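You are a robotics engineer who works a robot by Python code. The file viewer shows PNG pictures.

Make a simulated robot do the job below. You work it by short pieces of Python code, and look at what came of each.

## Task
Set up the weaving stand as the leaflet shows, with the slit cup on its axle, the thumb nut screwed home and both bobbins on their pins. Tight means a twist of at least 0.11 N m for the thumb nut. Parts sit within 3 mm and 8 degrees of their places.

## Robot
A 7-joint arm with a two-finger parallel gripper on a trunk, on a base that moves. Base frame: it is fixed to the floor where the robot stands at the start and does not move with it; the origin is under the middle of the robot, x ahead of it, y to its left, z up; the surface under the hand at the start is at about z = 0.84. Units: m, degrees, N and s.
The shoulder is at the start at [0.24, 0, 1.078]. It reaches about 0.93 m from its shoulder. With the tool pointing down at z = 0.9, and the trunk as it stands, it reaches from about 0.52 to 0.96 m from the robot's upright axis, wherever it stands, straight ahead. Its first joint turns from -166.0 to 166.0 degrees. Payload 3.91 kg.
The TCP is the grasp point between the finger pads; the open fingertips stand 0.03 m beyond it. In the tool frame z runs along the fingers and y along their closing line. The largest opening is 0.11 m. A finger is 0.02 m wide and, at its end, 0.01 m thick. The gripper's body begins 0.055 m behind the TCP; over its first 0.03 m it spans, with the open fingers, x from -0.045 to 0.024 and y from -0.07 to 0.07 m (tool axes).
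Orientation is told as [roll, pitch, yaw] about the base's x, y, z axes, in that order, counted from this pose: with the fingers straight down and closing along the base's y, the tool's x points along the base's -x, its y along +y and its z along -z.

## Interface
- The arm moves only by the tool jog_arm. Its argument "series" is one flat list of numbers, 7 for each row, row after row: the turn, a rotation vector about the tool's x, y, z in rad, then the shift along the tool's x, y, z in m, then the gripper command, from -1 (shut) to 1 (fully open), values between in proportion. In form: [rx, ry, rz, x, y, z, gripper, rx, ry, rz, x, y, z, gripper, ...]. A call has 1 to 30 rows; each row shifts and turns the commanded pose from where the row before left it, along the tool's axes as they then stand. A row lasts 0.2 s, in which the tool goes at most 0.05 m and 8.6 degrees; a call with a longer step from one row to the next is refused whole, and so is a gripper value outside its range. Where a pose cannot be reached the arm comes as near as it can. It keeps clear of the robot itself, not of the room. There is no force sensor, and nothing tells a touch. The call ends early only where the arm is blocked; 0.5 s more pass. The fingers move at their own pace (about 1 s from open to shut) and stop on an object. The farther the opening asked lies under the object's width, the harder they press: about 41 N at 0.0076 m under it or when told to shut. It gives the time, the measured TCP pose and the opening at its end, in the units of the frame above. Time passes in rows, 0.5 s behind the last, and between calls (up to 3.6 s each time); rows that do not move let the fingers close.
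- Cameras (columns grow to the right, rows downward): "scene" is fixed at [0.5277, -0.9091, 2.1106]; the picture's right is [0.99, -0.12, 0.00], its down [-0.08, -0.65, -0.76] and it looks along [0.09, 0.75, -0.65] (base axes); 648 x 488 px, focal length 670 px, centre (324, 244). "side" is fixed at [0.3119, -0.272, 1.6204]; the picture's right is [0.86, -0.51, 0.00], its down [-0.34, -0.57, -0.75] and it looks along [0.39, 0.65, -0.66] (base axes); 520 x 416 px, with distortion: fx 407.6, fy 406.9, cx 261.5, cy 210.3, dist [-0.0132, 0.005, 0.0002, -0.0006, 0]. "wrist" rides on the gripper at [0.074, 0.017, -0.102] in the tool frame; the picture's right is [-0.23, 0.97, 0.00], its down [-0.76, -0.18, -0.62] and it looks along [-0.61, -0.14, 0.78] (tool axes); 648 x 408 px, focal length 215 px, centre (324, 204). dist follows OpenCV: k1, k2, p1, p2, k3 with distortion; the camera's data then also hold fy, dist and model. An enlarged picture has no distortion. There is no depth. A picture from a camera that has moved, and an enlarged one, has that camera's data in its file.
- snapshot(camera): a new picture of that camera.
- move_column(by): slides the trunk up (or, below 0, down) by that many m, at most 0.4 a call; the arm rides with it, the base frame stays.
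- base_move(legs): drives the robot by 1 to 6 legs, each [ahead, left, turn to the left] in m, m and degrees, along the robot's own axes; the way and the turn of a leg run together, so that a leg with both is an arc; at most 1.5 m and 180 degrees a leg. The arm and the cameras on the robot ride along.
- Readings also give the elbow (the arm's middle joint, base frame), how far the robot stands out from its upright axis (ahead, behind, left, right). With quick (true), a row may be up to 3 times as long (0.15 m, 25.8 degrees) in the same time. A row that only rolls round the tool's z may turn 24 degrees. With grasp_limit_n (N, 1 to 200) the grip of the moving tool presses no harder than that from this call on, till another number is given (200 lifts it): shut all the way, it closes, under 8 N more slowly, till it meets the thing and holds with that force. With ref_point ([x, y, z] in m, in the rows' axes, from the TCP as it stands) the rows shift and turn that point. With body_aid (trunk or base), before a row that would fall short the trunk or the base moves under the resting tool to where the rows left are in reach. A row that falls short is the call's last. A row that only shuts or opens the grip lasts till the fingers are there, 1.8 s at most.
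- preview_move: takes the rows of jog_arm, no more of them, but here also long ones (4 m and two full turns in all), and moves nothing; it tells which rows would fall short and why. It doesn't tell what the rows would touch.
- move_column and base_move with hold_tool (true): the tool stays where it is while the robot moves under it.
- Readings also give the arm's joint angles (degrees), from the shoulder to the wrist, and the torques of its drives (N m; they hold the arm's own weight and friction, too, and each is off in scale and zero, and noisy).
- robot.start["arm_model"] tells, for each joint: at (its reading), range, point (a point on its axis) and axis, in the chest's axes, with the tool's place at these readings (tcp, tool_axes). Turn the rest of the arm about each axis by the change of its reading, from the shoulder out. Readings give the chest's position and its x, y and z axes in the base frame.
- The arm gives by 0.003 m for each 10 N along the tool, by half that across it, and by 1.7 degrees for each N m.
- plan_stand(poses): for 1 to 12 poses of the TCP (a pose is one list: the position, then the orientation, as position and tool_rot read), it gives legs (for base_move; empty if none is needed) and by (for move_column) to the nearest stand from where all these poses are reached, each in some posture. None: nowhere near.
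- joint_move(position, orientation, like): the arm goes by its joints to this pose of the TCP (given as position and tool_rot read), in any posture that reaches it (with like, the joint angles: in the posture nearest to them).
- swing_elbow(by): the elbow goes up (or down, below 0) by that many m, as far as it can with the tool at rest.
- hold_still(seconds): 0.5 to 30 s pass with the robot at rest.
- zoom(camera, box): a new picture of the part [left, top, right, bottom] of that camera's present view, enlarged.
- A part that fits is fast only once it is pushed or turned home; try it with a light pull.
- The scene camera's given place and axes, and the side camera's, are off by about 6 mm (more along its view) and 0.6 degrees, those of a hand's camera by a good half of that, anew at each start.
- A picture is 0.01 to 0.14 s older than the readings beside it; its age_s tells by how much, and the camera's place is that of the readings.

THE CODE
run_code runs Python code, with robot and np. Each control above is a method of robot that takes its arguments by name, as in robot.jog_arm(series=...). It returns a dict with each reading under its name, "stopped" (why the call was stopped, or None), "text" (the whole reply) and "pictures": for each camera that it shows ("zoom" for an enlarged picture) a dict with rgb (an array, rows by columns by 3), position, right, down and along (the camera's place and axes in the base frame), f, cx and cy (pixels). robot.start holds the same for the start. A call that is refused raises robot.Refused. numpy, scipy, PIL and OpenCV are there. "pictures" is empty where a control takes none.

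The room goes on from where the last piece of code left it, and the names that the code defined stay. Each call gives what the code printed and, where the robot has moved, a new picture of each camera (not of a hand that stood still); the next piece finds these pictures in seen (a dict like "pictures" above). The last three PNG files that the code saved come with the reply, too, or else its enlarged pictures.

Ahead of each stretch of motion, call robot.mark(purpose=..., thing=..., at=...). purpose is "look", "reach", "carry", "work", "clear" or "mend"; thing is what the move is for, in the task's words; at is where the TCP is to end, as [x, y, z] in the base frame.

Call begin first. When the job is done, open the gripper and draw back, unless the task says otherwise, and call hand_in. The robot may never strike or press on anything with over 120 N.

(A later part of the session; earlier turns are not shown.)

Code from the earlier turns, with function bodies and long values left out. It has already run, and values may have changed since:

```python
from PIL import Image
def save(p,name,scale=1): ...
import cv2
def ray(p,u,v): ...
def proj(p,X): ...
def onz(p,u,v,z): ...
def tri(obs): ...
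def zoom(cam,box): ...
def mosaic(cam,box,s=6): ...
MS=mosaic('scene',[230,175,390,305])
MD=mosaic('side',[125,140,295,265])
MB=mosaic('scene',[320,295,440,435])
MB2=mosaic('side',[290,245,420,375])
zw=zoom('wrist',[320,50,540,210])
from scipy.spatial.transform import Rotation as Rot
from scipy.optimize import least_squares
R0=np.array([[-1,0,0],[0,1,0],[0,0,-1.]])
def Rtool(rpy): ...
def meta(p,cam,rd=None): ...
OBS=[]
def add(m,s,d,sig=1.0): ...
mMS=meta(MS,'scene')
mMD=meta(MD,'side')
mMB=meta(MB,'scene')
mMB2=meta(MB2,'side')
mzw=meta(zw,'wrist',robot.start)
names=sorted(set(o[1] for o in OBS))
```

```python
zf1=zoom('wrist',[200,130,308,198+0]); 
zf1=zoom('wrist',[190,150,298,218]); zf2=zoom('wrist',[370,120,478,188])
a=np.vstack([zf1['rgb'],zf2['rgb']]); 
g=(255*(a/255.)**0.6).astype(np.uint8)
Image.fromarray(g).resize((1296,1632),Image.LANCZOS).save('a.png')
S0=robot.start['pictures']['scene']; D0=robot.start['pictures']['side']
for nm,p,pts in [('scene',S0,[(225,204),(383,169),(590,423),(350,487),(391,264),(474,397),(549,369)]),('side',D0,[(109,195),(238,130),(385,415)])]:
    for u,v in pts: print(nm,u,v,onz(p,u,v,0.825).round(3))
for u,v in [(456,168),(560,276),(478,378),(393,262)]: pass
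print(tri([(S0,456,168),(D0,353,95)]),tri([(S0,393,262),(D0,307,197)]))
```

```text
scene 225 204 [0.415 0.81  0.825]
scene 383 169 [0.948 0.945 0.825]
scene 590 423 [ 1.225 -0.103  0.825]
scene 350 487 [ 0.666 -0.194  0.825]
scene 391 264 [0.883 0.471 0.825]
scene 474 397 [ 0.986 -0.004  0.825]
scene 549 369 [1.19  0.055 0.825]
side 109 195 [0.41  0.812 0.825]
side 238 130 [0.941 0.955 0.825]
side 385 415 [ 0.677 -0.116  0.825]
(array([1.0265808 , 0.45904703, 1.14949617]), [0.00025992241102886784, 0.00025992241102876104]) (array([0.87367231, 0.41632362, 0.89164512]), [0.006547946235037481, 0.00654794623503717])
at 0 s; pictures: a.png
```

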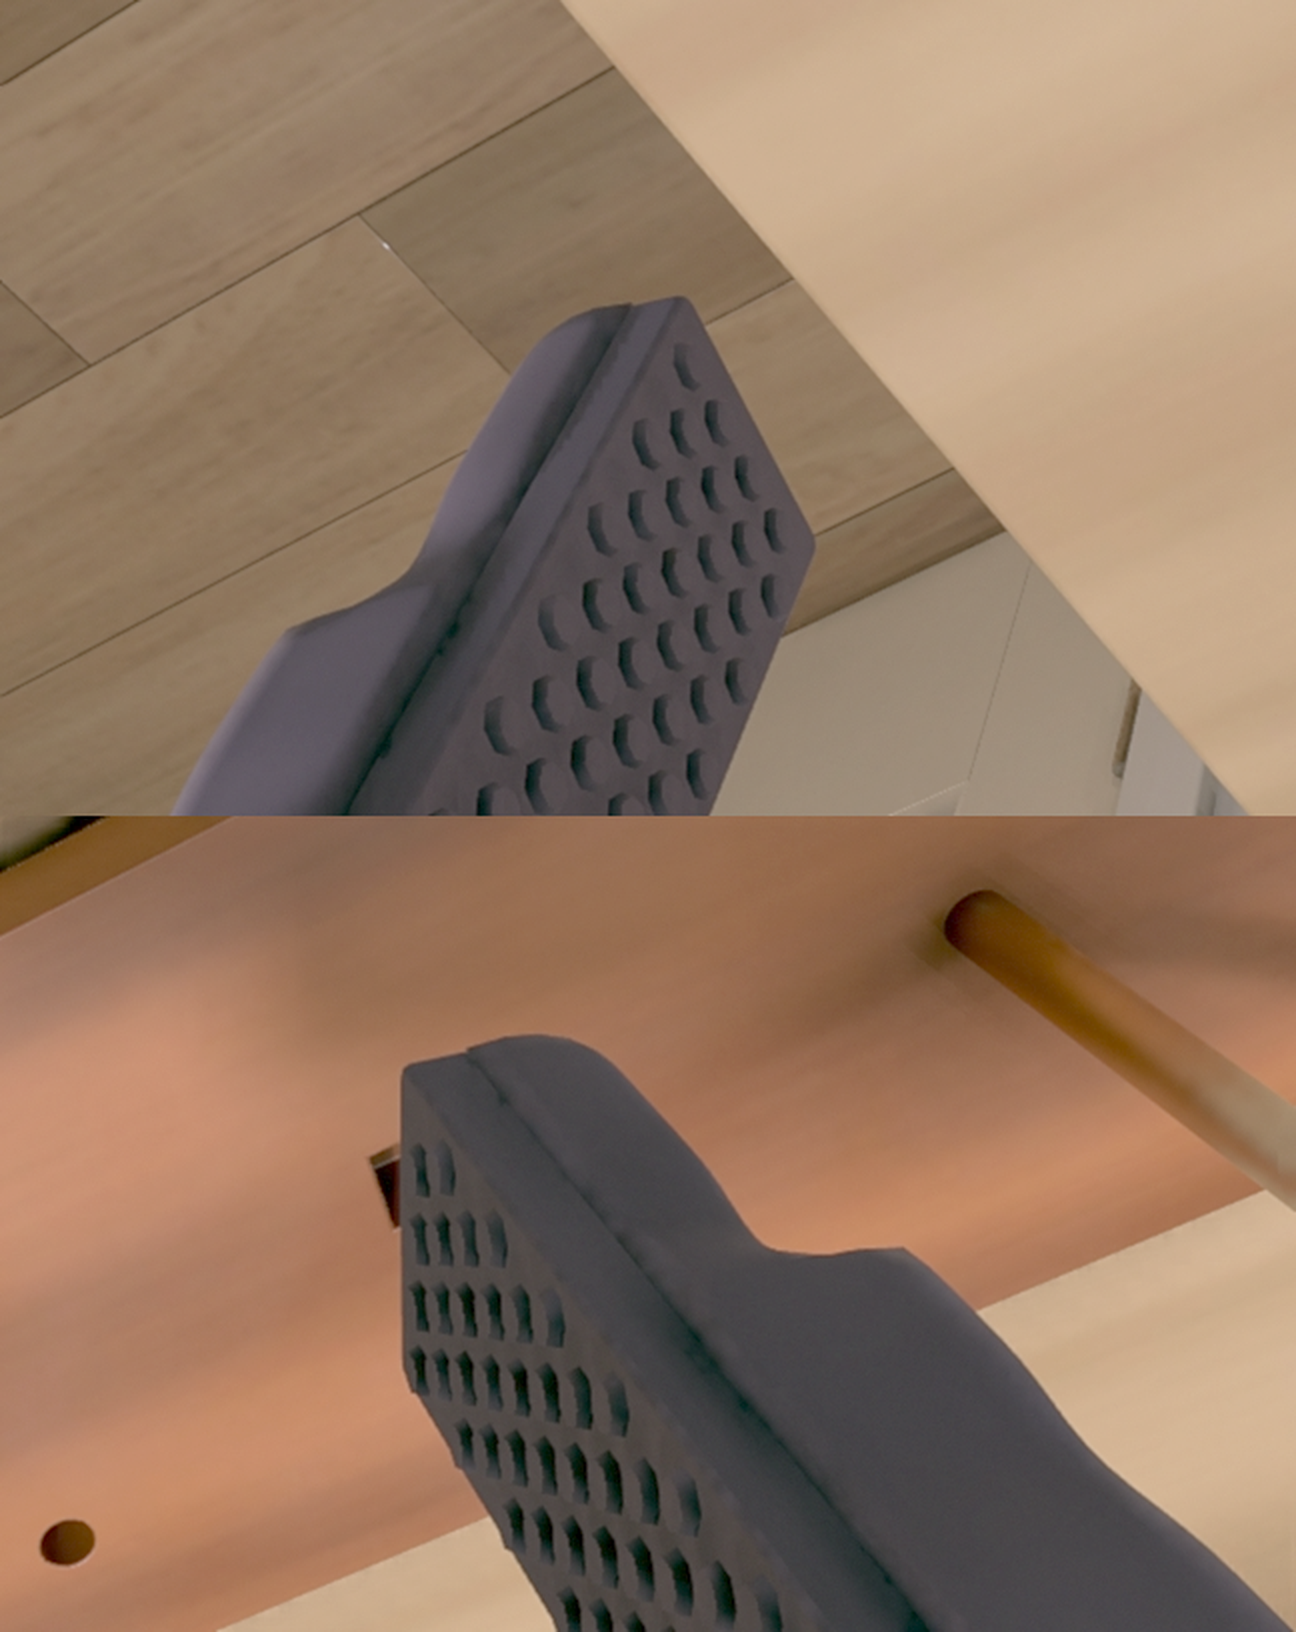

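```python
def camR(m):
    A=np.array([m['right'],m['down'],m['along']],float).T
    U,_,Vt=np.linalg.svd(A); return U@Vt
POSES={}
def regpose(pid,rd,wp=None):
    POSES[pid]=dict(P=np.array(rd['position'],float),R=Rtool(rd['tool_rot']),gap=rd['finger_gap'])
    if wp is not None and 'MOUNT' in globals():
        POSES[pid]['R']=camR(wp)@MOUNT[0].T
regpose(0,robot.start)
w0=robot.start['pictures']['wrist']
MOUNT=(POSES[0]['R'].T@camR(w0),POSES[0]['R'].T@(w0['position']-POSES[0]['P']))
print(MOUNT)
def meta(p,cam,pid=None):
    m={k:v for k,v in p.items() if k!='rgb'}; m['cam']=cam; m['pid']=pid; m['Rc']=camR(m); return m
for m in (mMS,mMD,mMB,mMB2,mzw): m['pid']=0; m['Rc']=camR(m)
add(meta(zf1,'wrist',0),2,{'F-+':(686,295),'F--':(816,545)},2)
add(meta(zf2,'wrist',0),2,{'F++':(402,251),'F+-':(403,556)},2)
add(mMB2,1.5,{'F++':(573,511),'F+-':(656,466)},1.5)
SAMEZ=[['axbase','sq1','sq2','sq3','sq4','hn','hf','cFL','cFR','cNL','cNR'],['pega','pegb','pegc'],['pin1','pin2'],['red','black']]
VERT=[('axtop','axbase'),('pin2','p2base')]
CAMS=['scene','side','wrist']
EST=dict(cam={c:np.zeros(6) for c in CAMS},pose={},pt={},fin=np.array([0.01,0.03,0.0]))
def rv(v): return Rot.from_rotvec(v).as_matrix()
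def toolpose(pid,E=None):
    E=E or EST; d=E['pose'].get(pid,np.zeros(6)); q=POSES[pid]
    return q['P']+d[:3], rv(d[3:])@q['R']
def campose(m,E=None):
    E=E or EST; c=E['cam'][m['cam']]; Rc=m['Rc']; o=np.array(m['position'],float)
    o=o+Rc@c[:3]; Rc=Rc@rv(c[3:])
    if m['cam']=='wrist' and m['pid'] in E['pose']:
        d=E['pose'][m['pid']]; P=POSES[m['pid']]['P']; Q=rv(d[3:])
        o=P+d[:3]+Q@(o-P); Rc=Q@Rc
    return o,Rc
def cal(m):
    o,Rc=campose(m); q=dict(m); q.update(position=o,right=Rc[:,0],down=Rc[:,1],along=Rc[:,2]); return q
def ptworld(n,pid,E):
    if n[0]=='F':
        P,R=toolpose(pid,E); w,L,g=E['fin']
        return P+R@np.array([w*(1 if n[2]=='+' else -1),(POSES[pid]['gap']/2+g)*(1 if n[1]=='+' else -1),L])
    if n[0]=='T':
        P,R=toolpose(pid,E); return P+R@E['pt'][n]
    return E['pt'][n]
EXTRA=[]
SIGP,SIGR=0.0004,np.radians(0.08)
def BA(verbose=True):
    global EST
    names=sorted(set(o[1] for o in OBS if o[1][0]!='F'))
    pids=sorted(set(o[0]['pid'] for o in OBS if o[0]['cam']=='wrist' or o[1][0] in 'FT'))
    for n in names:
        if n not in EST['pt']:
            ob=[o for o in OBS if o[1]==n]
            X=tri([(cal(o[0]),o[2],o[3]) for o in ob])[0] if len(ob)>1 else onz(cal(ob[0][0]),ob[0][2],ob[0][3],0.85)
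            if n[0]=='T':
                P,R=toolpose(ob[0][0]['pid']); X=R.T@(X-P)
            EST['pt'][n]=X
    x0=np.concatenate([EST['cam'][c] for c in CAMS]+[EST['fin']]+[EST['pose'].get(p,np.zeros(6)) for p in pids]+[EST['pt'][n] for n in names])
    def unpack(x):
        E=dict(cam={c:x[6*i:6*i+6] for i,c in enumerate(CAMS)},fin=x[18:21]); k=21
        E['pose']={p:x[k+6*i:k+6*i+6] for i,p in enumerate(pids)}; k+=6*len(pids)
        E['pt']={n:x[k+3*i:k+3*i+3] for i,n in enumerate(names)}; return E
    def res(x):
        E=unpack(x); r=[]; cache={}
        for m,n,u,v,s in OBS:
            if id(m) not in cache: cache[id(m)]=campose(m,E)
            o,Rc=cache[id(m)]; d=Rc.T@(ptworld(n,m['pid'],E)-o)
            r+=[(m['cx']+m['f']*d[0]/d[2]-u)/s,(m['cy']+m['f']*d[1]/d[2]-v)/s]
        for c,sp,sr in (('scene',.006,.6),('side',.006,.6),('wrist',.003,.35)):
            r+=list(E['cam'][c][:3]/[sp*.7,sp*.7,sp*1.3])+list(E['cam'][c][3:]/np.radians(sr*.7))
        r+=list((E['fin']-[.01,.03,0])/[.001,.001,.0005])
        for p in pids: r+=list(E['pose'][p][:3]/SIGP)+list(E['pose'][p][3:]/SIGR)
        for g in SAMEZ:
            z=np.array([E['pt'][n][2] for n in g if n in E['pt']]); r+=list((z-z.mean())/.0001)
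        for a,b in VERT: r+=list((E['pt'][a]-E['pt'][b])[:2]/(.0001 if a[:2]=='ax' else .001))
        for f in EXTRA: r+=list(f(E))
        return np.array(r)
    s=least_squares(res,x0,x_scale=0.001,loss='soft_l1',f_scale=2.0,max_nfev=30)
    EST=unpack(s.x); C=np.linalg.pinv(s.jac.T@s.jac); SD=unpack(np.sqrt(np.diag(C)))
    r=res(s.x)[:2*len(OBS)].reshape(-1,2); print('rms',np.sqrt((r**2).mean()).round(2))
    for o,e in zip(OBS,r):
        if np.abs(e).max()>2.5: print('  big',o[0]['cam'],o[0]['pid'],o[1],e.round(1))
    if verbose:
        for c in CAMS: print(c,(EST['cam'][c][:3]*1000).round(1),np.degrees(EST['cam'][c][3:]).round(2),'sd',(SD['cam'][c][:3]*1000).round(1),np.degrees(SD['cam'][c][3:]).round(2))
        print('fin',EST['fin'].round(4))
        for n in names:
            if verbose is True or n in verbose: print(n,EST['pt'][n].round(4),(SD['pt'][n]*1000).round(1))
BA()
```

```text
(array([[-0.22526584, -0.76121419, -0.60811862],
       [ 0.97429352, -0.17774686, -0.13841314],
       [-0.00272913, -0.62366578,  0.78168635]]), array([ 0.07392921,  0.01649277, -0.10212894]))
rms 0.39
scene [ -1.    4.2 -22.4] [ 0.   -0.2   0.25] sd [ 3.1  3.5 13.1] [0.13 0.12 0.15]
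side [ -0.8  -0.3 -17.4] [-0.31 -0.02  0.15] sd [2.1 2.2 5.8] [0.14 0.13 0.14]
wrist [-0.5  0.6 -1.7] [0.15 0.11 0.16] sd [0.5 0.7 1.4] [0.14 0.15 0.1 ]
fin [ 0.0095  0.0306 -0.0002]
axbase [0.7463 0.1269 0.8497] [2.2 2.3 4.2]
axtop [0.7463 0.1269 0.9863] [2.2 2.3 2.9]
black [0.5637 0.7241 0.8814] [2.2 9.9 5.1]
brass [0.7537 0.6241 0.8396] [2.9 8.4 5.2]
cFL [0.7918 0.1982 0.8497] [2.7 3.1 4.2]
cFR [ 0.8561 -0.0296  0.8497] [3.2 1.  4.2]
cNL [0.6693 0.1637 0.8497] [1.5 2.7 4.2]
cNR [ 0.734  -0.0639  0.8497] [2.  0.7 4.2]
cup [0.6614 0.5029 0.9138] [2.1 6.9 4.3]
disc [0.6499 0.7713 0.8396] [ 2.6 10.7  5.8]
hf [ 0.8194 -0.0046  0.8498] [2.9 1.1 4.2]
hn [ 0.7522 -0.0237  0.8498] [2.2 0.9 4.2]
p2base [0.744  0.5386 0.8506] [2.7 7.1 4.8]
pega [0.53   0.751  0.8367] [2.2 9.9 5.1]
pegb [0.6154 0.5178 0.8367] [1.9 7.1 5.1]
pegc [0.6422 0.4395 0.8367] [1.9 6.2 5.1]
pin1 [0.7239 0.5968 0.9176] [2.6 7.7 4.1]
pin2 [0.744  0.5385 0.9176] [2.7 7.1 4.1]
red [0.5698 0.613  0.8814] [2.  8.6 5.1]
sleeve [0.6892 0.6846 0.9264] [2.6 9.1 4.5]
sq1 [0.7593 0.057  0.8497] [2.3 1.6 4.2]
sq2 [0.7721 0.0601 0.8497] [2.4 1.7 4.2]
sq3 [0.7752 0.0477 0.8497] [2.4 1.6 4.2]
sq4 [0.7628 0.0443 0.8498] [2.3 1.5 4.2]
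trayc [0.6055 0.372  0.8218] [1.6 5.4 5.2]
at 0 s; pictures: none, as the robot has not moved
```

```python
AM=robot.start['arm_model']
def FK(q,chestP,chestR):
    T=np.eye(4); pts=[]
    for i in range(7):
        p=np.array(AM['point'][i]);a=np.array(AM['axis'][i]);a=a/np.linalg.norm(a)
        pts.append(chestP+chestR@(T[:3,:3]@p+T[:3,3]))
        Q=rv(a*np.radians(q[i]-AM['at'][i])); D=np.eye(4);D[:3,:3]=Q;D[:3,3]=p-Q@p; T=T@D
    return chestP+chestR@(T[:3,:3]@np.array(AM['tcp'])+T[:3,3]), chestR@T[:3,:3]@np.array(AM['tool_axes']).T, pts
RNG=np.array(AM['range'])
def IK(P,R,q0,cP,cR,w=0.0005):
    def f(q):
        p,r,_=FK(q,cP,cR)
        mid=RNG.mean(1);half=(RNG[:,1]-RNG[:,0])/2
        return np.concatenate([(p-P)*10,Rot.from_matrix(r@R.T).as_rotvec()*3,w*np.radians(q-q0)*10,0.02*((q-mid)/half)**8])
    s=least_squares(f,np.clip(q0,RNG[:,0]+.1,RNG[:,1]-.1),bounds=(RNG[:,0],RNG[:,1]))
    p,r,pts=FK(s.x,cP,cR); return s.x,np.linalg.norm(p-P),pts[3]
def Rg(yaw,tilt=0): return Rot.from_euler('z',yaw,degrees=True).as_matrix()@Rot.from_euler('y',tilt,degrees=True).as_matrix()@R0
print(Rg(0,27).round(2))
def tcp_for(X,R,off): return np.array(X)-R@np.array(off)
tests=dict(collar=([.754,.624,.83],15,27),axle=([.746,.127,.85],15,27),axleTop=([.746,.127,1.0],15,27),disc=([.65,.771,.83],15,27),cup=([.661,.503,.89],15,27),cupTop=([.746,.127,1.07],15,27),sleeve=([.689,.685,.91],15,0),sleeveTop=([.746,.127,1.08],15,0),hf=([.819,-.005,.9],15,0),hn=([.752,-.024,.9],15,0),red=([.57,.613,.86],15,0))
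q0=np.array(AM['at'])
for (a0,l0,hd,dz) in [(0.13,0.2,15,0),(0.13,0.2,15,0.08),(0.15,0.25,15,0.08)]:
    c,s=np.cos(np.radians(15)),np.sin(np.radians(15)); b=np.array([a0*c-l0*s,a0*s+l0*c,0]); cR=Rot.from_euler('z',hd,degrees=True).as_matrix(); cP=b+cR@[0.139,0,1.0773+dz]
    print(a0,l0,hd,dz,b)
    for n,(X,y,t) in tests.items():
        R=Rg(y,t); q,e,el=IK(tcp_for(X,R,[0,0,.03]),R,q0,cP,cR); print('  ',n,q.round(0),round(e,4),el.round(2))
```

```text
[[-0.89  0.   -0.45]
 [ 0.    1.    0.  ]
 [ 0.45  0.   -0.89]]
0.13 0.2 15 0 [0.07380655 0.22683164 0.        ]
   collar [  10.   96. -108.   59.  -56.   97. -134.] 0.0 [0.66 0.36 1.11]
   axle [  72.  101. -104.   90.  -71.  102. -165.] 0.0 [0.53 0.01 1.14]
   axleTop [  73.  115.  -97.   86.  -60.  112. -169.] 0.0 [0.51 0.03 1.22]
   disc [  -9.   93. -105.   51.  -55.   95. -122.] 0.0 [0.62 0.47 1.09]
   cup [  36.  102.  -98.   99.  -55.   94. -120.] 0.0 [0.65 0.19 1.15]
   cupTop [  72.  123.  -97.   81.  -54.  115. -172.] 0.0037 [0.5  0.05 1.27]
   sleeve [  15.  100.  -90.   91.  -80.   90. -104.] 0.0 [0.66 0.32 1.14]
   sleeveTop [  88.  110.  -71.   98.  -67.  105. -164.] 0.0 [ 0.43 -0.02  1.21]
   hf [  87.   93.  -85.   89.  -90.   94. -172.] 0.0274 [ 0.45 -0.04  1.1 ]
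   hn [  97.   92.  -83.   99.  -90.   96. -172.] 0.0261 [ 0.39 -0.06  1.09]
   red [ 25.  97. -91. 120. -85.  86. -84.] 0.0 [0.66 0.26 1.12]
0.13 0.2 15 0.08 [0.07380655 0.22683164 0.        ]
   collar [   8.   87. -106.   55.  -64.   94. -136.] 0.0 [0.66 0.36 1.13]
   axle [  71.   93. -108.   87.  -79.   98. -165.] 0.0 [0.54 0.01 1.17]
   axleTop [  73.  108. -101.   89.  -65.  106. -167.] 0.0 [0.52 0.02 1.26]
   disc [ -10.   84. -101.   47.  -64.   93. -125.] 0.0 [0.61 0.47 1.11]
   cup [  35.   95. -103.   99.  -63.   90. -120.] 0.0 [0.65 0.2  1.18]
   cupTop [  73.  114.  -98.   86.  -60.  111. -169.] 0.0 [0.51 0.03 1.3 ]
   sleeve [  15.   93.  -95.   92.  -87.   85. -103.] 0.0 [0.66 0.33 1.17]
   sleeveTop [  89.  103.  -76.  105.  -74.   99. -162.] 0.0 [ 0.43 -0.04  1.25]
   hf [  87.   94.  -97.   89.  -90.   82. -172.] 0.0243 [ 0.45 -0.04  1.18]
   hn [  97.   95.  -98.   99.  -90.   81. -172.] 0.0227 [ 0.39 -0.06  1.18]
   red [ 24.  88. -99. 119. -96.  83. -84.] 0.0 [0.67 0.27 1.14]
0.15 0.25 15 0.08 [0.08018411 0.28030431 0.        ]
   collar [  18.   88. -106.   67.  -66.   93. -134.] 0.0 [0.67 0.36 1.13]
   axle [  75.   93. -108.   85.  -82.   99. -171.] 0.0 [0.52 0.05 1.16]
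   axleTop [  77.  104.  -98.   87.  -71.  110. -172.] 0.0001 [0.5  0.05 1.24]
   disc [   1.   85. -101.   65.  -66.   90. -119.] 0.0 [0.65 0.46 1.12]
   cup [  44.   96. -103.  105.  -64.   90. -122.] 0.0 [0.64 0.2  1.19]
   cupTop [  78.  110.  -93.   85.  -67.  115. -172.] 0.0042 [0.5  0.06 1.28]
   sleeve [  23.   93.  -95.  101.  -88.   85. -102.] 0.0 [0.67 0.33 1.18]
   sleeveTop [  93.  101.  -76.  101.  -76.  102. -169.] 0.0 [0.42 0.   1.23]
   hf [  89.   96. -101.   89.  -90.   78. -172.] 0.0388 [0.44 0.01 1.19]
   hn [  98.   99. -102.   98.  -90.   77. -172.] 0.0378 [ 0.39 -0.01  1.2 ]
   red [  33.   88. -100.  128.  -97.   83.  -84.] 0.0 [0.66 0.27 1.14]
at 0 s; pictures: none, as the robot has not moved
```

```python
for u,v in [(193,362),(248,402),(170,340)]:
    X=onz(D0,u,v,0); print(X.round(2), 'a',round(X[0]*c+X[1]*s,3),'l',round(-X[0]*s+X[1]*c,3))
for (a0,l0,hd,dz) in [(0.13,0.2,15,0),(0.13,0.2,15,0.07)]:
    b=np.array([a0*c-l0*s,a0*s+l0*c,0]); cR=Rot.from_euler('z',hd,degrees=True).as_matrix(); cP=b+cR@[0.139,0,1.0773+dz]
    print(dz)
    for n in ['axle','axleTop','cupTop','sleeveTop','hf','hn']:
      for y in (0,-20,-75):
        X,_,t=tests[n]; R=Rg(y,t); q,e,el=IK(tcp_for(X,R,[0,0,.03]),R,q0,cP,cR); print('  ',n,y,q.round(0),round(e,4),el.round(2))
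save(zoom('side',[100,200,330,416]),'a.png',2)
```

```text
[0.51 0.63 0.  ] a 0.656 l 0.472
[0.63 0.36 0.  ] a 0.7 l 0.185
[0.47 0.77 0.  ] a 0.65 l 0.627
0
   axle 0 [  73.  102. -106.   87.  -65.  100. -155.] 0.0 [0.52 0.01 1.14]
   axle -20 [  76.  102. -106.   85.  -59.   96. -140.] 0.0 [ 0.51 -0.    1.14]
   axle -75 [ 92.  92. -94.  95. -61.  84. -89.] 0.0 [ 0.42 -0.05  1.09]
   axleTop 0 [  74.  115.  -99.   83.  -54.  110. -158.] 0.0 [0.51 0.03 1.23]
   axleTop -20 [  77.  114.  -98.   81.  -48.  107. -141.] 0.0 [0.49 0.01 1.22]
   axleTop -75 [ 91. 104. -84.  91. -49.  94. -87.] 0.0 [ 0.42 -0.04  1.17]
   cupTop 0 [  72.  122.  -99.   77.  -48.  115. -161.] 0.0001 [0.5  0.05 1.26]
   cupTop -20 [  76.  119.  -96.   76.  -44.  114. -142.] 0.0 [0.49 0.03 1.25]
   cupTop -75 [ 90. 109. -80.  86. -44. 100. -86.] 0.0 [ 0.43 -0.03  1.2 ]
   sleeveTop 0 [  89.  111.  -72.   98.  -66.  103. -150.] 0.0 [ 0.43 -0.02  1.22]
   sleeveTop -20 [  89.  112.  -73.   98.  -65.  103. -130.] 0.0 [ 0.43 -0.02  1.22]
   sleeveTop -75 [ 89. 112. -73.  98. -65. 102. -75.] 0.0 [ 0.43 -0.02  1.22]
   hf 0 [  85.   95.  -87.   81.  -86.   94. -169.] 0.0 [ 0.46 -0.04  1.11]
   hf -20 [  85.   98.  -91.   81.  -82.   91. -150.] 0.0 [ 0.46 -0.04  1.13]
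   hf -75 [ 85. 100. -93.  81. -80.  89. -95.] 0.0 [ 0.46 -0.03  1.14]
   hn 0 [  96.   94.  -86.   93.  -85.   94. -169.] 0.0 [ 0.39 -0.06  1.11]
   hn -20 [  97.   98.  -89.   93.  -82.   90. -149.] 0.0 [ 0.39 -0.06  1.13]
   hn -75 [ 97. 100. -91.  92. -80.  89. -94.] 0.0 [ 0.39 -0.06  1.14]
0.07
   axle 0 [  72.   95. -108.   85.  -72.   97. -155.] 0.0 [0.53 0.01 1.17]
   axle -20 [  75.   94. -108.   84.  -66.   93. -140.] 0.0 [ 0.51 -0.01  1.16]
   axle -75 [ 91.  85. -98.  93. -69.  82. -91.] 0.0 [ 0.42 -0.05  1.11]
   axleTop 0 [  74.  110. -102.   86.  -59.  105. -156.] 0.0 [0.51 0.02 1.26]
   axleTop -20 [  77.  109. -102.   85.  -53.  102. -140.] 0.0 [0.5  0.   1.26]
   axleTop -75 [ 92.  99. -89.  94. -54.  89. -88.] 0.0 [ 0.42 -0.05  1.2 ]
   cupTop 0 [  74.  115.  -99.   83.  -54.  110. -158.] 0.0 [0.51 0.03 1.3 ]
   cupTop -20 [  77.  114.  -98.   81.  -48.  107. -141.] 0.0 [0.49 0.01 1.29]
   cupTop -75 [ 91. 104. -84.  91. -49.  94. -87.] 0.0 [ 0.42 -0.04  1.24]
   sleeveTop 0 [  90.  106.  -77.  104.  -71.   98. -148.] 0.0 [ 0.43 -0.03  1.26]
   sleeveTop -20 [  90.  107.  -78.  104.  -70.   97. -128.] 0.0 [ 0.43 -0.03  1.26]
   sleeveTop -75 [ 90. 107. -78. 104. -70.  97. -73.] 0.0 [ 0.43 -0.03  1.26]
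   hf 0 [  85.   91.  -93.   81.  -89.   87. -169.] 0.0 [ 0.46 -0.04  1.15]
   hf -20 [  85.   92.  -94.   81.  -87.   86. -149.] 0.0 [ 0.46 -0.04  1.16]
   hf -75 [ 85.  93. -96.  81. -86.  85. -94.] 0.0 [ 0.46 -0.04  1.16]
   hn 0 [  97.   91.  -93.   93.  -89.   87. -168.] 0.0 [ 0.39 -0.06  1.15]
   hn -20 [  96.   93.  -94.   93.  -88.   86. -148.] 0.0 [ 0.39 -0.06  1.16]
   hn -75 [ 96.  94. -95.  93. -87.  84. -93.] 0.0 [ 0.39 -0.06  1.17]
at 0 s; pictures: a.png
```

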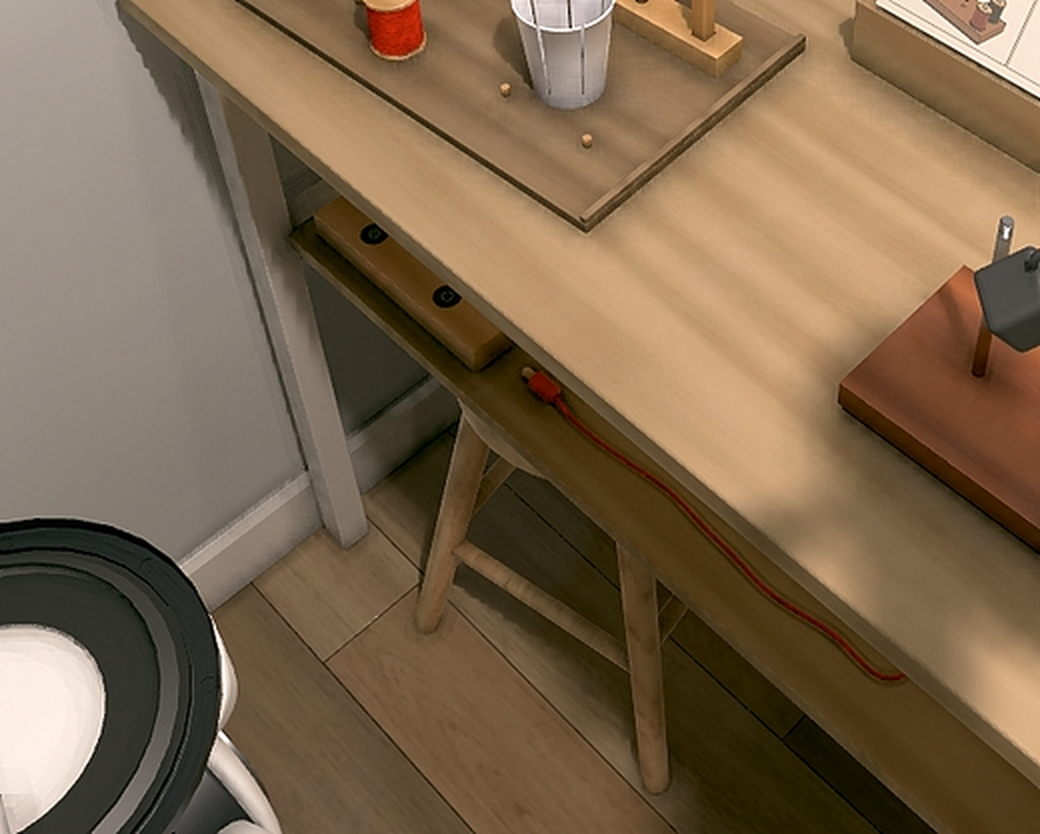

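```python
a0,l0=0.135,0.22
b=np.array([a0*c-l0*s,a0*s+l0*c]); th=np.radians(15)
V=np.array([[np.sin(th),-(1-np.cos(th))],[1-np.cos(th),np.sin(th)]])/th
leg=np.linalg.solve(V,b); print(b,leg)
robot.mark(purpose='reach',thing='brass collar',at=[0.762,0.627,0.856])
r=robot.base_move(legs=[[float(leg[0]),float(leg[1]),15.0]])
print(r['text'])
```

```text
[0.0734598  0.24744425] [0.10543012 0.23641347]
clock: 2.6
position: [0.7251, 0.3362, 1.1059]
tool_rot: [0.0, 0.1, 14.4]
finger_gap: 0.1099
joint angles: [67.0, 105.0, -64.5, 108.6, -66.6, 108.1, -131.1]
joint torques: [1.11, 11.65, 7.72, -2.41, 0.02, -0.06, -0.08]
elbow: [0.5435, 0.0463, 1.1861]
trunk travel left (down, up): [-0.593, 0.09]
robot x, y, heading: [0.0783, 0.2432, 14.2]
stands out: [0.702, 0.34, 0.34, 0.373]
chest position: [0.214, 0.2786, 1.078]
chest axes: [[0.9686, 0.2486, 0.0], [-0.2486, 0.9686, 0.0003], [0.0, -0.0003, 1.0]]
at 3 s; pictures: scene, wrist, side
```

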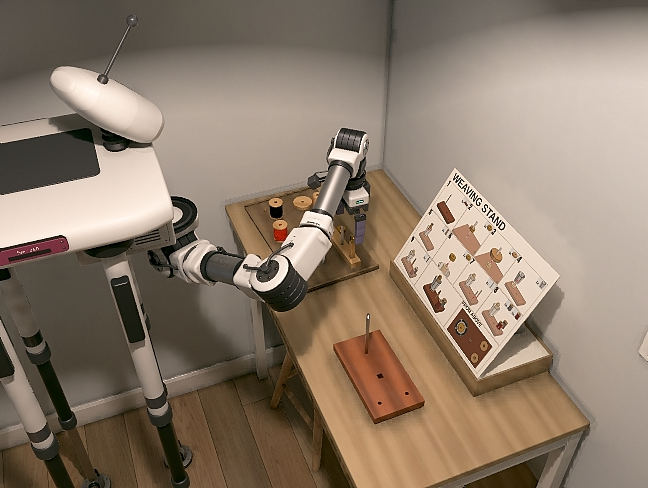

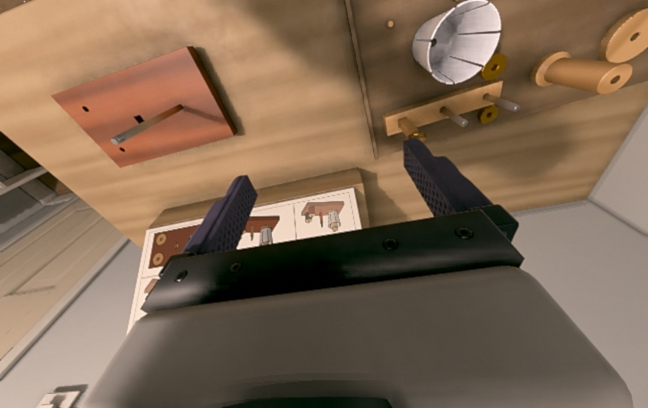

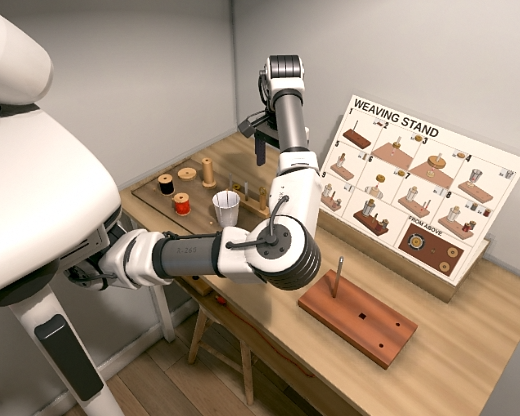

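```python
PID=1; regpose(1,r,seen['wrist']); LAST=r
def wmosaic(box,s=6):
    # stitched enlargement of the present wrist view
    return mosaic2('wrist',box,s)
def mosaic2(cam,box,s=6):
    base=robot.start['pictures'][cam]
    H,W=base['rgb'].shape[:2]
    tw,th=W//s,H//s
    out=np.zeros((int((box[3]-box[1])*s),int((box[2]-box[0])*s),3),np.uint8); ref=None
    nx=int(np.ceil((box[2]-box[0]+2-4)/(tw-4))); ny=int(np.ceil((box[3]-box[1]+2-4)/(th-4)))
    for j in range(ny):
        for i in range(nx):
            x0=int(np.clip(box[0]-1+i*(tw-4),0,W-tw));y0=int(np.clip(box[1]-1+j*(th-4),0,H-th))
            z=zoom(cam,[x0,y0,x0+tw,y0+th])
            if ref is None: ref=z
            Kz=np.array([[z['f'],0,z['cx']],[0,z.get('fy',z['f']),z['cy']],[0,0,1]])
            Ko=np.array([[base['f']*s,0,(base['cx']-box[0])*s],[0,base['f']*s,(base['cy']-box[1])*s],[0,0,1]])
            Hm=Ko@np.linalg.inv(Kz)
            w=cv2.warpPerspective(z['rgb'],Hm,(out.shape[1],out.shape[0]),flags=cv2.INTER_CUBIC,borderMode=cv2.BORDER_REPLICATE)
            m=cv2.warpPerspective(np.ones(z['rgb'].shape[:2],np.uint8)*255,Hm,(out.shape[1],out.shape[0]))
            m=cv2.erode(m,np.ones((3,3),np.uint8))>250
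            out[m]=w[m]
    return dict(rgb=out,position=ref['position'],right=ref['right'],down=ref['down'],along=ref['along'],f=base['f']*s,cx=(base['cx']-box[0])*s,cy=(base['cy']-box[1])*s)
W1=wmosaic([375,0,648,165]); save(W1,'a.png')
W2=wmosaic([45,35,250,175]); save(W2,'b.png')
G1=mosaic2('scene',[300,150,390,260]); save(G1,'c.png',2)
```

```text
at 3 s; pictures: a.png, b.png, c.png
```

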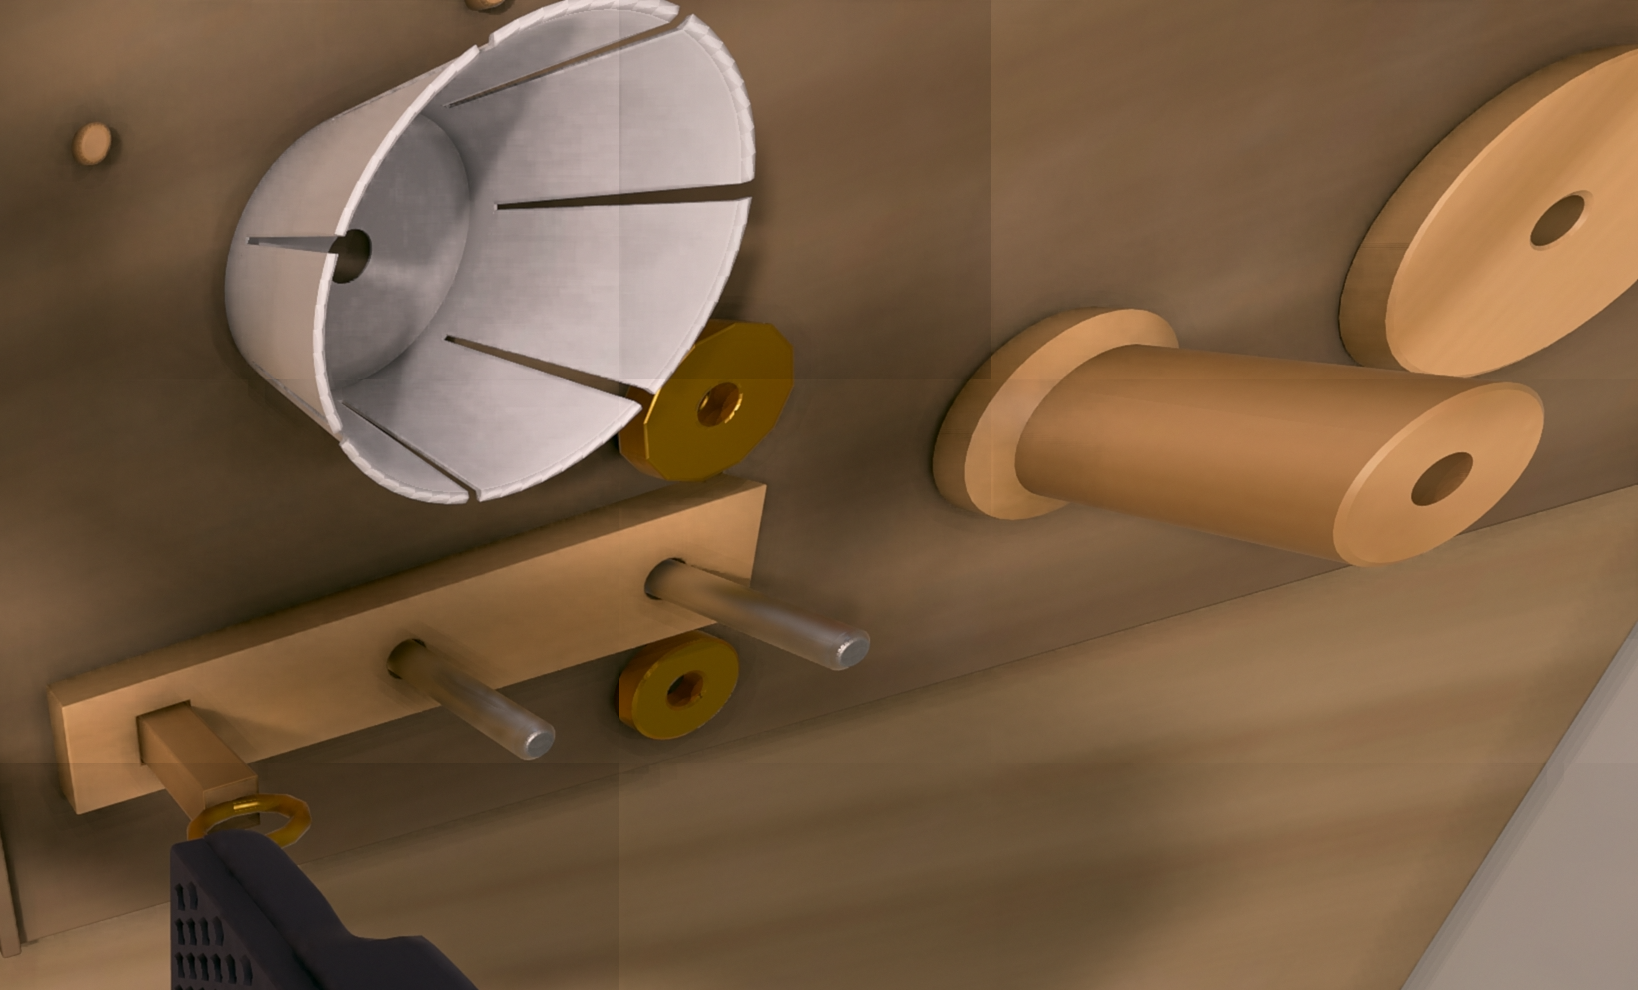

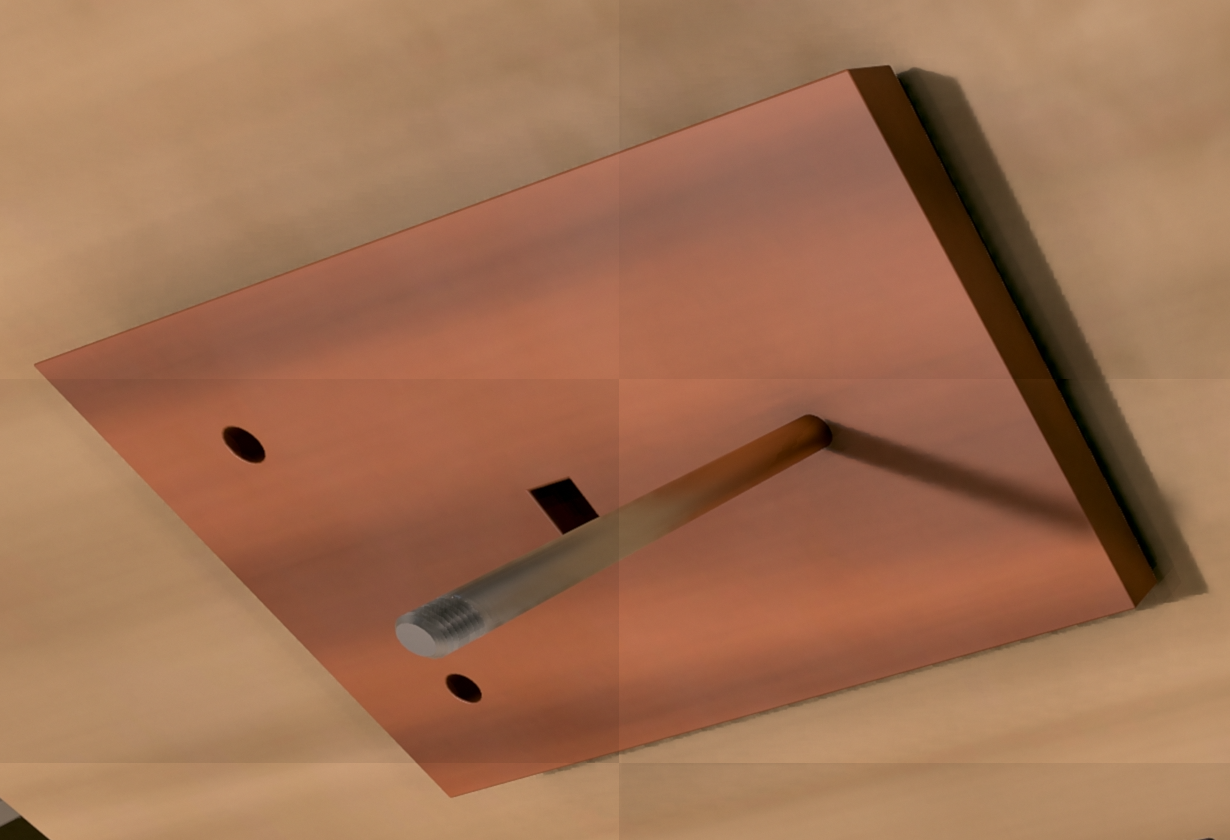

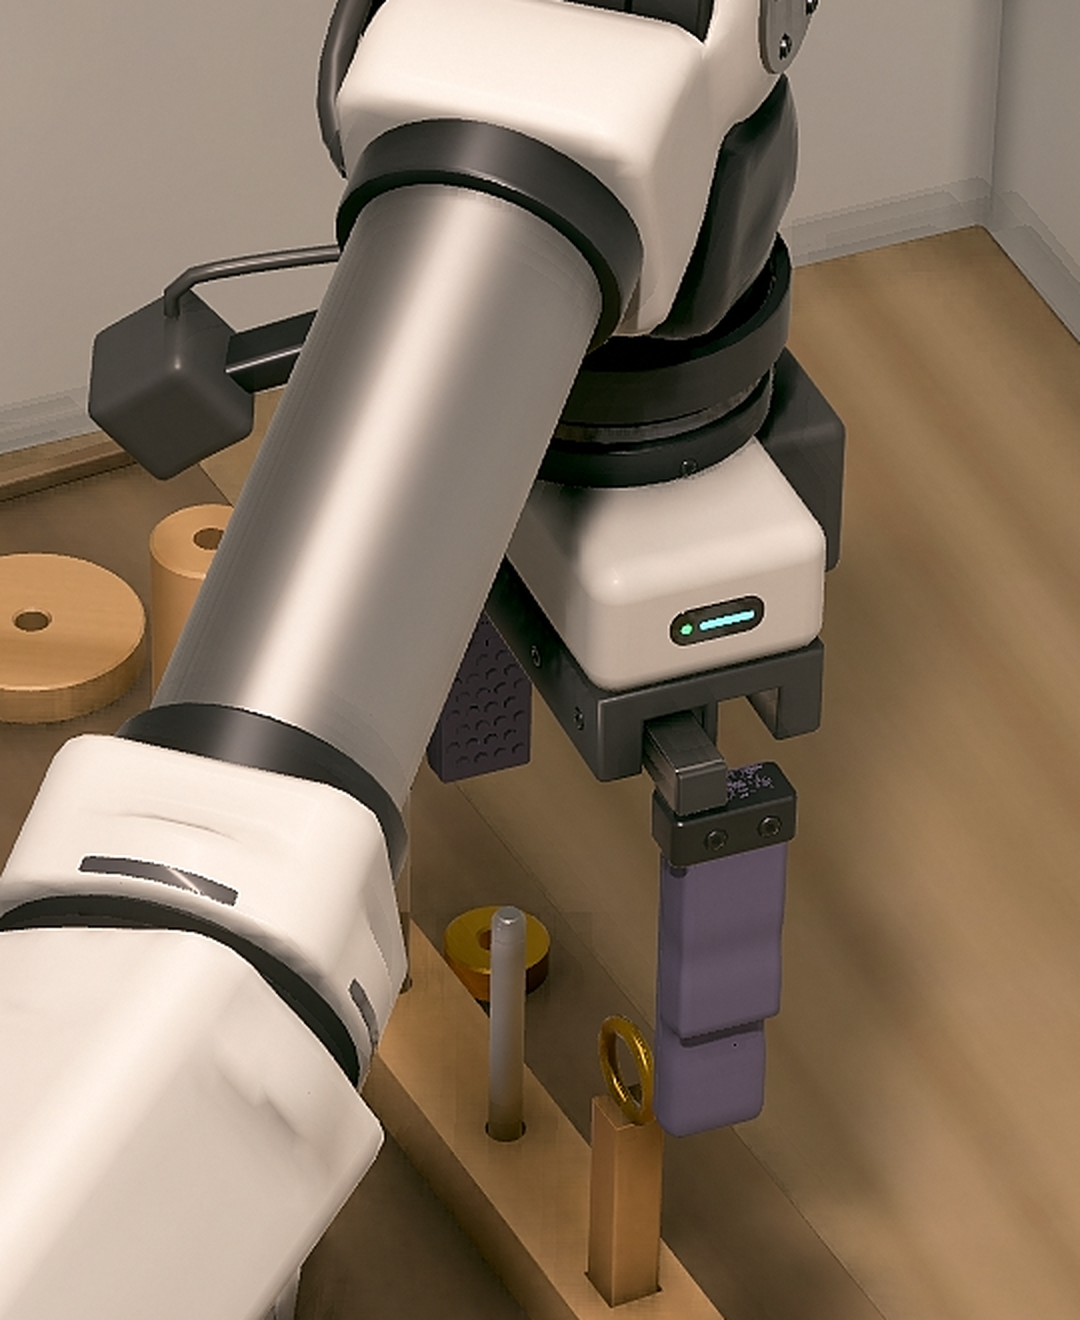

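```python
mW1=meta(W1,'wrist',1);mW2=meta(W2,'wrist',1);mG1=meta(G1,'scene',1)
add(mW1,1,dict(pegc=(93,143),cuphole=(350,256),nut=(719,404),brass=(686,688),pin1=(851,652),pin2=(538,743),p2base=(406,659),sleeve=(1442,478),disc=(1561,219),holdA=(766,485)),1.5)
add(mMS,1.5,dict(holdA=(857,489)))
add(mW2,1,dict(cNL=(849,70),cNR=(34,364),cFR=(451,797),cFL=(1135,608),hn=(244,444),hf=(464,688),sq1=(570,478),sq4=(528,490),axtop=(415,638),axbase=(814,432)),1.5)
add(mG1,2,{'F++':(441,783),'F+-':(531,766)},1.5)
EST['pt']['nut']=np.array([.69,.6,.84]);EST['pt']['cuphole']=np.array([.66,.5,.83])
EXTRA=[lambda E:[(E['pt']['nut'][2]-E['pt']['brass'][2]-0.002)/.002,(E['pt']['cuphole'][2]-E['pt']['brass'][2]+0.008)/.002]]
import inspect
FS=dict(scene=0.,side=0.,wrist=0.)
def cal(m):
    o,Rc=campose(m); q=dict(m); k=1+EST.get('fs',FS)[m['cam']]; q.update(position=o,right=Rc[:,0],down=Rc[:,1],along=Rc[:,2],f=m['f']*k); q.pop('fy',None); return q
def BA(verbose=True):
    global EST
    names=sorted(set(o[1] for o in OBS if o[1][0]!='F'))
    pids=sorted(set(o[0]['pid'] for o in OBS if o[0]['cam']=='wrist' or o[1][0] in 'FT'))
    for n in names:
        if n not in EST['pt']:
            ob=[o for o in OBS if o[1]==n]
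            X=tri([(cal(o[0]),o[2],o[3]) for o in ob])[0] if len(ob)>1 else onz(cal(ob[0][0]),ob[0][2],ob[0][3],0.85)
            if n[0]=='T':
                P,R=toolpose(ob[0][0]['pid']); X=R.T@(X-P)
            EST['pt'][n]=X
    x0=np.concatenate([EST['cam'][c] for c in CAMS]+[EST['fin']]+[[EST.get('fs',FS)[c] for c in CAMS]]+[EST['pose'].get(p,np.zeros(6)) for p in pids]+[EST['pt'][n] for n in names])
    def unpack(x):
        E=dict(cam={c:x[6*i:6*i+6] for i,c in enumerate(CAMS)},fin=x[18:21],fs=dict(zip(CAMS,x[21:24]))); k=24
        E['pose']={p:x[k+6*i:k+6*i+6] for i,p in enumerate(pids)}; k+=6*len(pids)
        E['pt']={n:x[k+3*i:k+3*i+3] for i,n in enumerate(names)}; return E
    def res(x):
        E=unpack(x); r=[]; cache={}
        for m,n,u,v,s in OBS:
            if id(m) not in cache: cache[id(m)]=campose(m,E)
            o,Rc=cache[id(m)]; d=Rc.T@(ptworld(n,m['pid'],E)-o); f=m['f']*(1+E['fs'][m['cam']])
            r+=[(m['cx']+f*d[0]/d[2]-u)/s,(m['cy']+f*d[1]/d[2]-v)/s]
        for c,sp,sr in (('scene',.006,.6),('side',.006,.6),('wrist',.003,.35)):
            r+=list(E['cam'][c][:3]/[sp*.7,sp*.7,sp*2])+list(E['cam'][c][3:]/np.radians(sr*.7))+[E['fs'][c]/.005]
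        r+=list((E['fin']-[.01,.03,0])/[.001,.001,.0005])
        for p in pids: r+=list(E['pose'][p][:3]/SIGP)+list(E['pose'][p][3:]/SIGR)
        for g in SAMEZ:
            z=np.array([E['pt'][n][2] for n in g if n in E['pt']]); r+=list((z-z.mean())/.0001)
        for a,b in VERT: r+=list((E['pt'][a]-E['pt'][b])[:2]/(.0001 if a[:2]=='ax' else .001))
        for f in EXTRA: r+=list(f(E))
        return np.array(r)
    s=least_squares(res,x0,x_scale=0.001,max_nfev=12)
    EST=unpack(s.x); C=np.linalg.pinv(s.jac.T@s.jac); SD=unpack(np.sqrt(np.diag(C)))
    r=res(s.x)[:2*len(OBS)].reshape(-1,2); print('rms',np.sqrt((r**2).mean()).round(2))
    for o,e in zip(OBS,r):
        if np.abs(e).max()>2.2: print('  big',o[0]['cam'],o[0]['pid'],o[1],e.round(1))
    if verbose:
        for c in CAMS: print(c,(EST['cam'][c][:3]*1000).round(1),np.degrees(EST['cam'][c][3:]).round(2),round(EST['fs'][c],4),'sd',(SD['cam'][c][:3]*1000).round(1),np.degrees(SD['cam'][c][3:]).round(2))
        print('fin',EST['fin'].round(4))
        for p in pids[-4:]: print('pose',p,(EST['pose'][p][:3]*1000).round(2),np.degrees(EST['pose'][p][3:]).round(2))
        for n in names:
            if verbose is True or n in verbose: print(n,EST['pt'][n].round(4),(SD['pt'][n]*1000).round(1))
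BA()
```

```text
rms 0.41
scene [-0.8  2.4  8.6] [-0.1  -0.35  0.18] 0.0025 sd [2.4 2.4 6.2] [0.08 0.09 0.1 ]
side [ 2.5  3.1 -4.9] [-0.2  -0.08  0.07] 0.0019 sd [1.4 1.5 3.2] [0.09 0.09 0.09]
wrist [-0.3  1.2 -4.6] [0.1  0.07 0.15] -0.0013 sd [0.3 0.6 1.2] [0.1  0.08 0.07]
fin [0.0097 0.03   0.0007]
pose 0 [-0.01  0.05  0.28] [-0.01  0.04  0.  ]
pose 1 [ 0.01 -0.02 -0.24] [ 0.03 -0.02 -0.01]
axbase [0.7388 0.1203 0.8653] [0.6 0.4 1.4]
axtop [0.7387 0.1203 0.9978] [0.6 0.4 1.3]
black [0.5599 0.691  0.9011] [1.  2.7 2.3]
brass [0.7434 0.5977 0.8589] [0.9 1.7 2.1]
cFL [0.7829 0.1896 0.8653] [0.7 0.5 1.4]
cFR [ 0.8455 -0.0305  0.8652] [0.9 0.6 1.4]
cNL [0.6647 0.1561 0.8652] [0.6 0.5 1.4]
cNR [ 0.7272 -0.0641  0.8653] [0.8 0.6 1.4]
cup [0.6549 0.4809 0.9302] [0.9 2.1 2.1]
cuphole [0.6546 0.4818 0.8509] [0.7 1.3 2.9]
disc [0.6429 0.737  0.8606] [0.9 2.4 2.2]
hf [ 0.8099 -0.0065  0.8653] [0.8 0.6 1.4]
hn [ 0.7448 -0.0251  0.8653] [0.8 0.6 1.4]
holdA [0.6949 0.5861 0.869 ] [0.8 1.9 2.4]
nut [0.6799 0.5723 0.8609] [0.8 2.  2.9]
p2base [0.7347 0.5158 0.869 ] [0.8 1.1 1.7]
pega [0.5276 0.7183 0.8569] [1.  1.7 1.5]
pegb [0.6104 0.494  0.8569] [0.8 1.1 1.5]
pegc [0.6365 0.4186 0.8569] [0.7 0.7 1.5]
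pin1 [0.7152 0.5719 0.9336] [0.8 1.2 1.5]
pin2 [0.7346 0.5157 0.9336] [0.8 1.  1.5]
red [0.566  0.5842 0.9011] [0.9 2.4 2.3]
sleeve [0.6812 0.6549 0.9431] [0.8 2.3 2.1]
sq1 [0.7515 0.0529 0.8653] [0.7 0.5 1.4]
sq2 [0.7639 0.056  0.8653] [0.8 0.6 1.4]
sq3 [0.7669 0.044  0.8653] [0.8 0.6 1.4]
sq4 [0.7548 0.0405 0.8653] [0.7 0.5 1.4]
trayc [0.6013 0.3545 0.8415] [0.8 1.8 2.3]
at 3 s; pictures: none, as the robot has not moved
```

```python
PT=lambda n: EST['pt'][n].copy()
def dia(m,s,n,uv1,uv2):
    p=cal(m); X=PT(n); o,d1=ray(p,uv1[0]/s,uv1[1]/s); _,d2=ray(p,uv2[0]/s,uv2[1]/s)
    return np.arccos(d1@d2)*np.linalg.norm(X-o)
def zfront(m,s,n,rad,uv):
    # height of the front silhouette point of a circle of radius rad on the axis through n
    p=cal(m); X=PT(n); o,d=ray(p,uv[0]/s,uv[1]/s); h=np.linalg.norm((X-o)[:2])-rad
    return o[2]+d[2]*h/np.linalg.norm(d[:2])
for n,a,b_,fr in [('disc',(569,241),(739,241),(654,318)),('sleeve',(743,180),(835,180),None),('red',(385,449),(518,449),(458,612)),('black',(348,247),(476,247),(419,404)),('cup',(644,563),(884,563),None),('brass',(964,482),(1041,482),None),('pin1',(913,360),(937,360),None)]:
    D=dia(mMS,1.5,n,a,b_); print(n,round(D,4), None if fr is None else round(zfront(mMS,1.5,n,D/2,fr),4))
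print('flange',dia(mMS,1.5,'sleeve',(727,390),(855,390))*1.03, zfront(mMS,1.5,'sleeve',0.0205,(791,443)))
print('axle',dia(mMB,1.5,'axtop',(419,185),(450,185)),'hole',dia(mMB,1.5,'hn',(518,973),(555,973)))
for n,a,b_ in [('disc',(543,295),(572,295)),('sleeve',(722,181),(749,181)),('red',(490,517),(521,517)),('brass',(986,417),(1014,417))]: print('hole',n,round(dia(mMD,1.5,n,a,b_),4))
print('disc side',zfront(mMD,1.5,'disc',0.028,(561,370)),'red',zfront(mMD,1.5,'red',0.0205,(526,686)))
def gcmd(gap): return float(np.clip(gap/0.11*2-1,-1,1))
def cur():
    q=POSES[PID]; return q['P'].copy(),q['R'].copy()
def rows_from(poses,P,R):
    out=[]
    for Pn,Rn,g in poses:
        out+=list(Rot.from_matrix(R.T@Rn).as_rotvec())+list(R.T@(Pn-P))+[g]; P,R=Pn,Rn
    return [float(x) for x in out]
def path(wps,g0,vmax=0.04,wmax=7.0,blend=0.05,acc=0.015,start=None):
    """wps: list of (P,R,g[,vmax]); rounded corners, eased speed. Returns list of (P,R,g)."""
    P0,R0_=start or cur(); K=[(P0,R0_,g0,vmax)]+[(np.array(w[0],float),w[1],w[2],w[3] if len(w)>3 else vmax) for w in wps]
    ref=K[0][1]
    vec=[np.concatenate([k[0],Rot.from_matrix(k[1]@ref.T).as_rotvec()*(0.04/np.radians(wmax)),[k[2]]]) for k in K]
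    L=lambda d: max(np.linalg.norm(d[:3]),np.linalg.norm(d[3:6]))
    pts=[vec[0]];vs=[K[1][3]]
    def line(a,b,v):
        n=max(1,int(L(b-a)/0.0005))
        for t in np.linspace(0,1,n+1)[1:]: pts.append(a+(b-a)*t);vs.append(v)
    for i in range(1,len(vec)):
        if i==len(vec)-1: line(pts[-1],vec[i],K[i][3]); break
        l1,l2=L(vec[i]-vec[i-1]),L(vec[i+1]-vec[i]); bl=blend[i-1] if hasattr(blend,'__len__') else blend
        a=vec[i]+(vec[i-1]-vec[i])*min(bl/l1,.5); b=vec[i]+(vec[i+1]-vec[i])*min(bl/l2,.5)
        line(pts[-1],a,K[i][3])
        for t in np.linspace(0,1,max(2,int(2*bl/0.0005)))[1:]: pts.append((1-t)**2*a+2*t*(1-t)*vec[i]+t*t*b); vs.append(K[i][3] if t<.5 else K[i+1][3])
    pts=np.array(pts); ds=np.array([max(L(d),1e-7) for d in np.diff(pts,axis=0)]); v=np.array(vs,float); v[0]=v[-1]=0.001
    for i in range(1,len(v)): v[i]=min(v[i],np.sqrt(v[i-1]**2+2*acc*ds[i-1]))
    for i in range(len(v)-2,-1,-1): v[i]=min(v[i],np.sqrt(v[i+1]**2+2*acc*ds[i]))
    T=np.concatenate([[0],np.cumsum(2*ds/(v[1:]+v[:-1]))]); n=int(np.ceil(T[-1])); out=[]
    for t in np.linspace(0,T[-1],n+1)[1:]:
        x=np.array([np.interp(t,T,pts[:,j]) for j in range(7)])
        out.append((x[:3],rv(x[3:6]/(0.04/np.radians(wmax)))@ref,float(np.clip(x[6],-1,1))))
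    return out
def lean(yaw): return np.array([np.cos(np.radians(yaw)),np.sin(np.radians(yaw)),0])
CORNER=np.array([-0.01,0,0.03])
Rcol=Rg(19,27); Bc=PT('brass'); Bc[2]=0.848
Pcol=tcp_for(Bc+lean(19)*0.005+[0,0,0.0012],Rcol,CORNER); print(Pcol)
pp=path([(Pcol+[0,0,0.17],Rcol,gcmd(0.05)),(Pcol+[0,0,0.04],Rcol,gcmd(0.048))],1.0,blend=0.08)
print(len(pp)); print(np.array([p[0] for p in pp]).round(3))
pv=robot.preview_move(series=rows_from(pp+[(Pcol,Rcol,0)],*cur())); print(pv['text'])
```

```text
disc 0.0578 0.8496
sleeve 0.0296 None
red 0.0419 0.8501
black 0.042 0.8507
cup 0.0722 None
brass 0.025 None
pin1 0.0075 None
flange 0.042453160728181866 0.8507069942706973
axle 0.007722511767723658 hole 0.009070508505428697
hole disc 0.01
hole sleeve 0.0087
hole red 0.0094
hole brass 0.0094
disc side 0.8489111507825742 red 0.8493844380597008
[0.7525993  0.60088039 0.8804701 ]
13
[[0.726 0.343 1.104]
 [0.728 0.363 1.1  ]
 [0.731 0.395 1.094]
 [0.735 0.431 1.086]
 [0.739 0.467 1.078]
 [0.742 0.504 1.071]
 [0.746 0.54  1.062]
 [0.75  0.572 1.046]
 [0.752 0.595 1.017]
 [0.753 0.601 0.981]
 [0.753 0.601 0.948]
 [0.753 0.601 0.928]
 [0.753 0.601 0.92 ]]
every row is in reach
at 3 s; pictures: scene, wrist, side
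```

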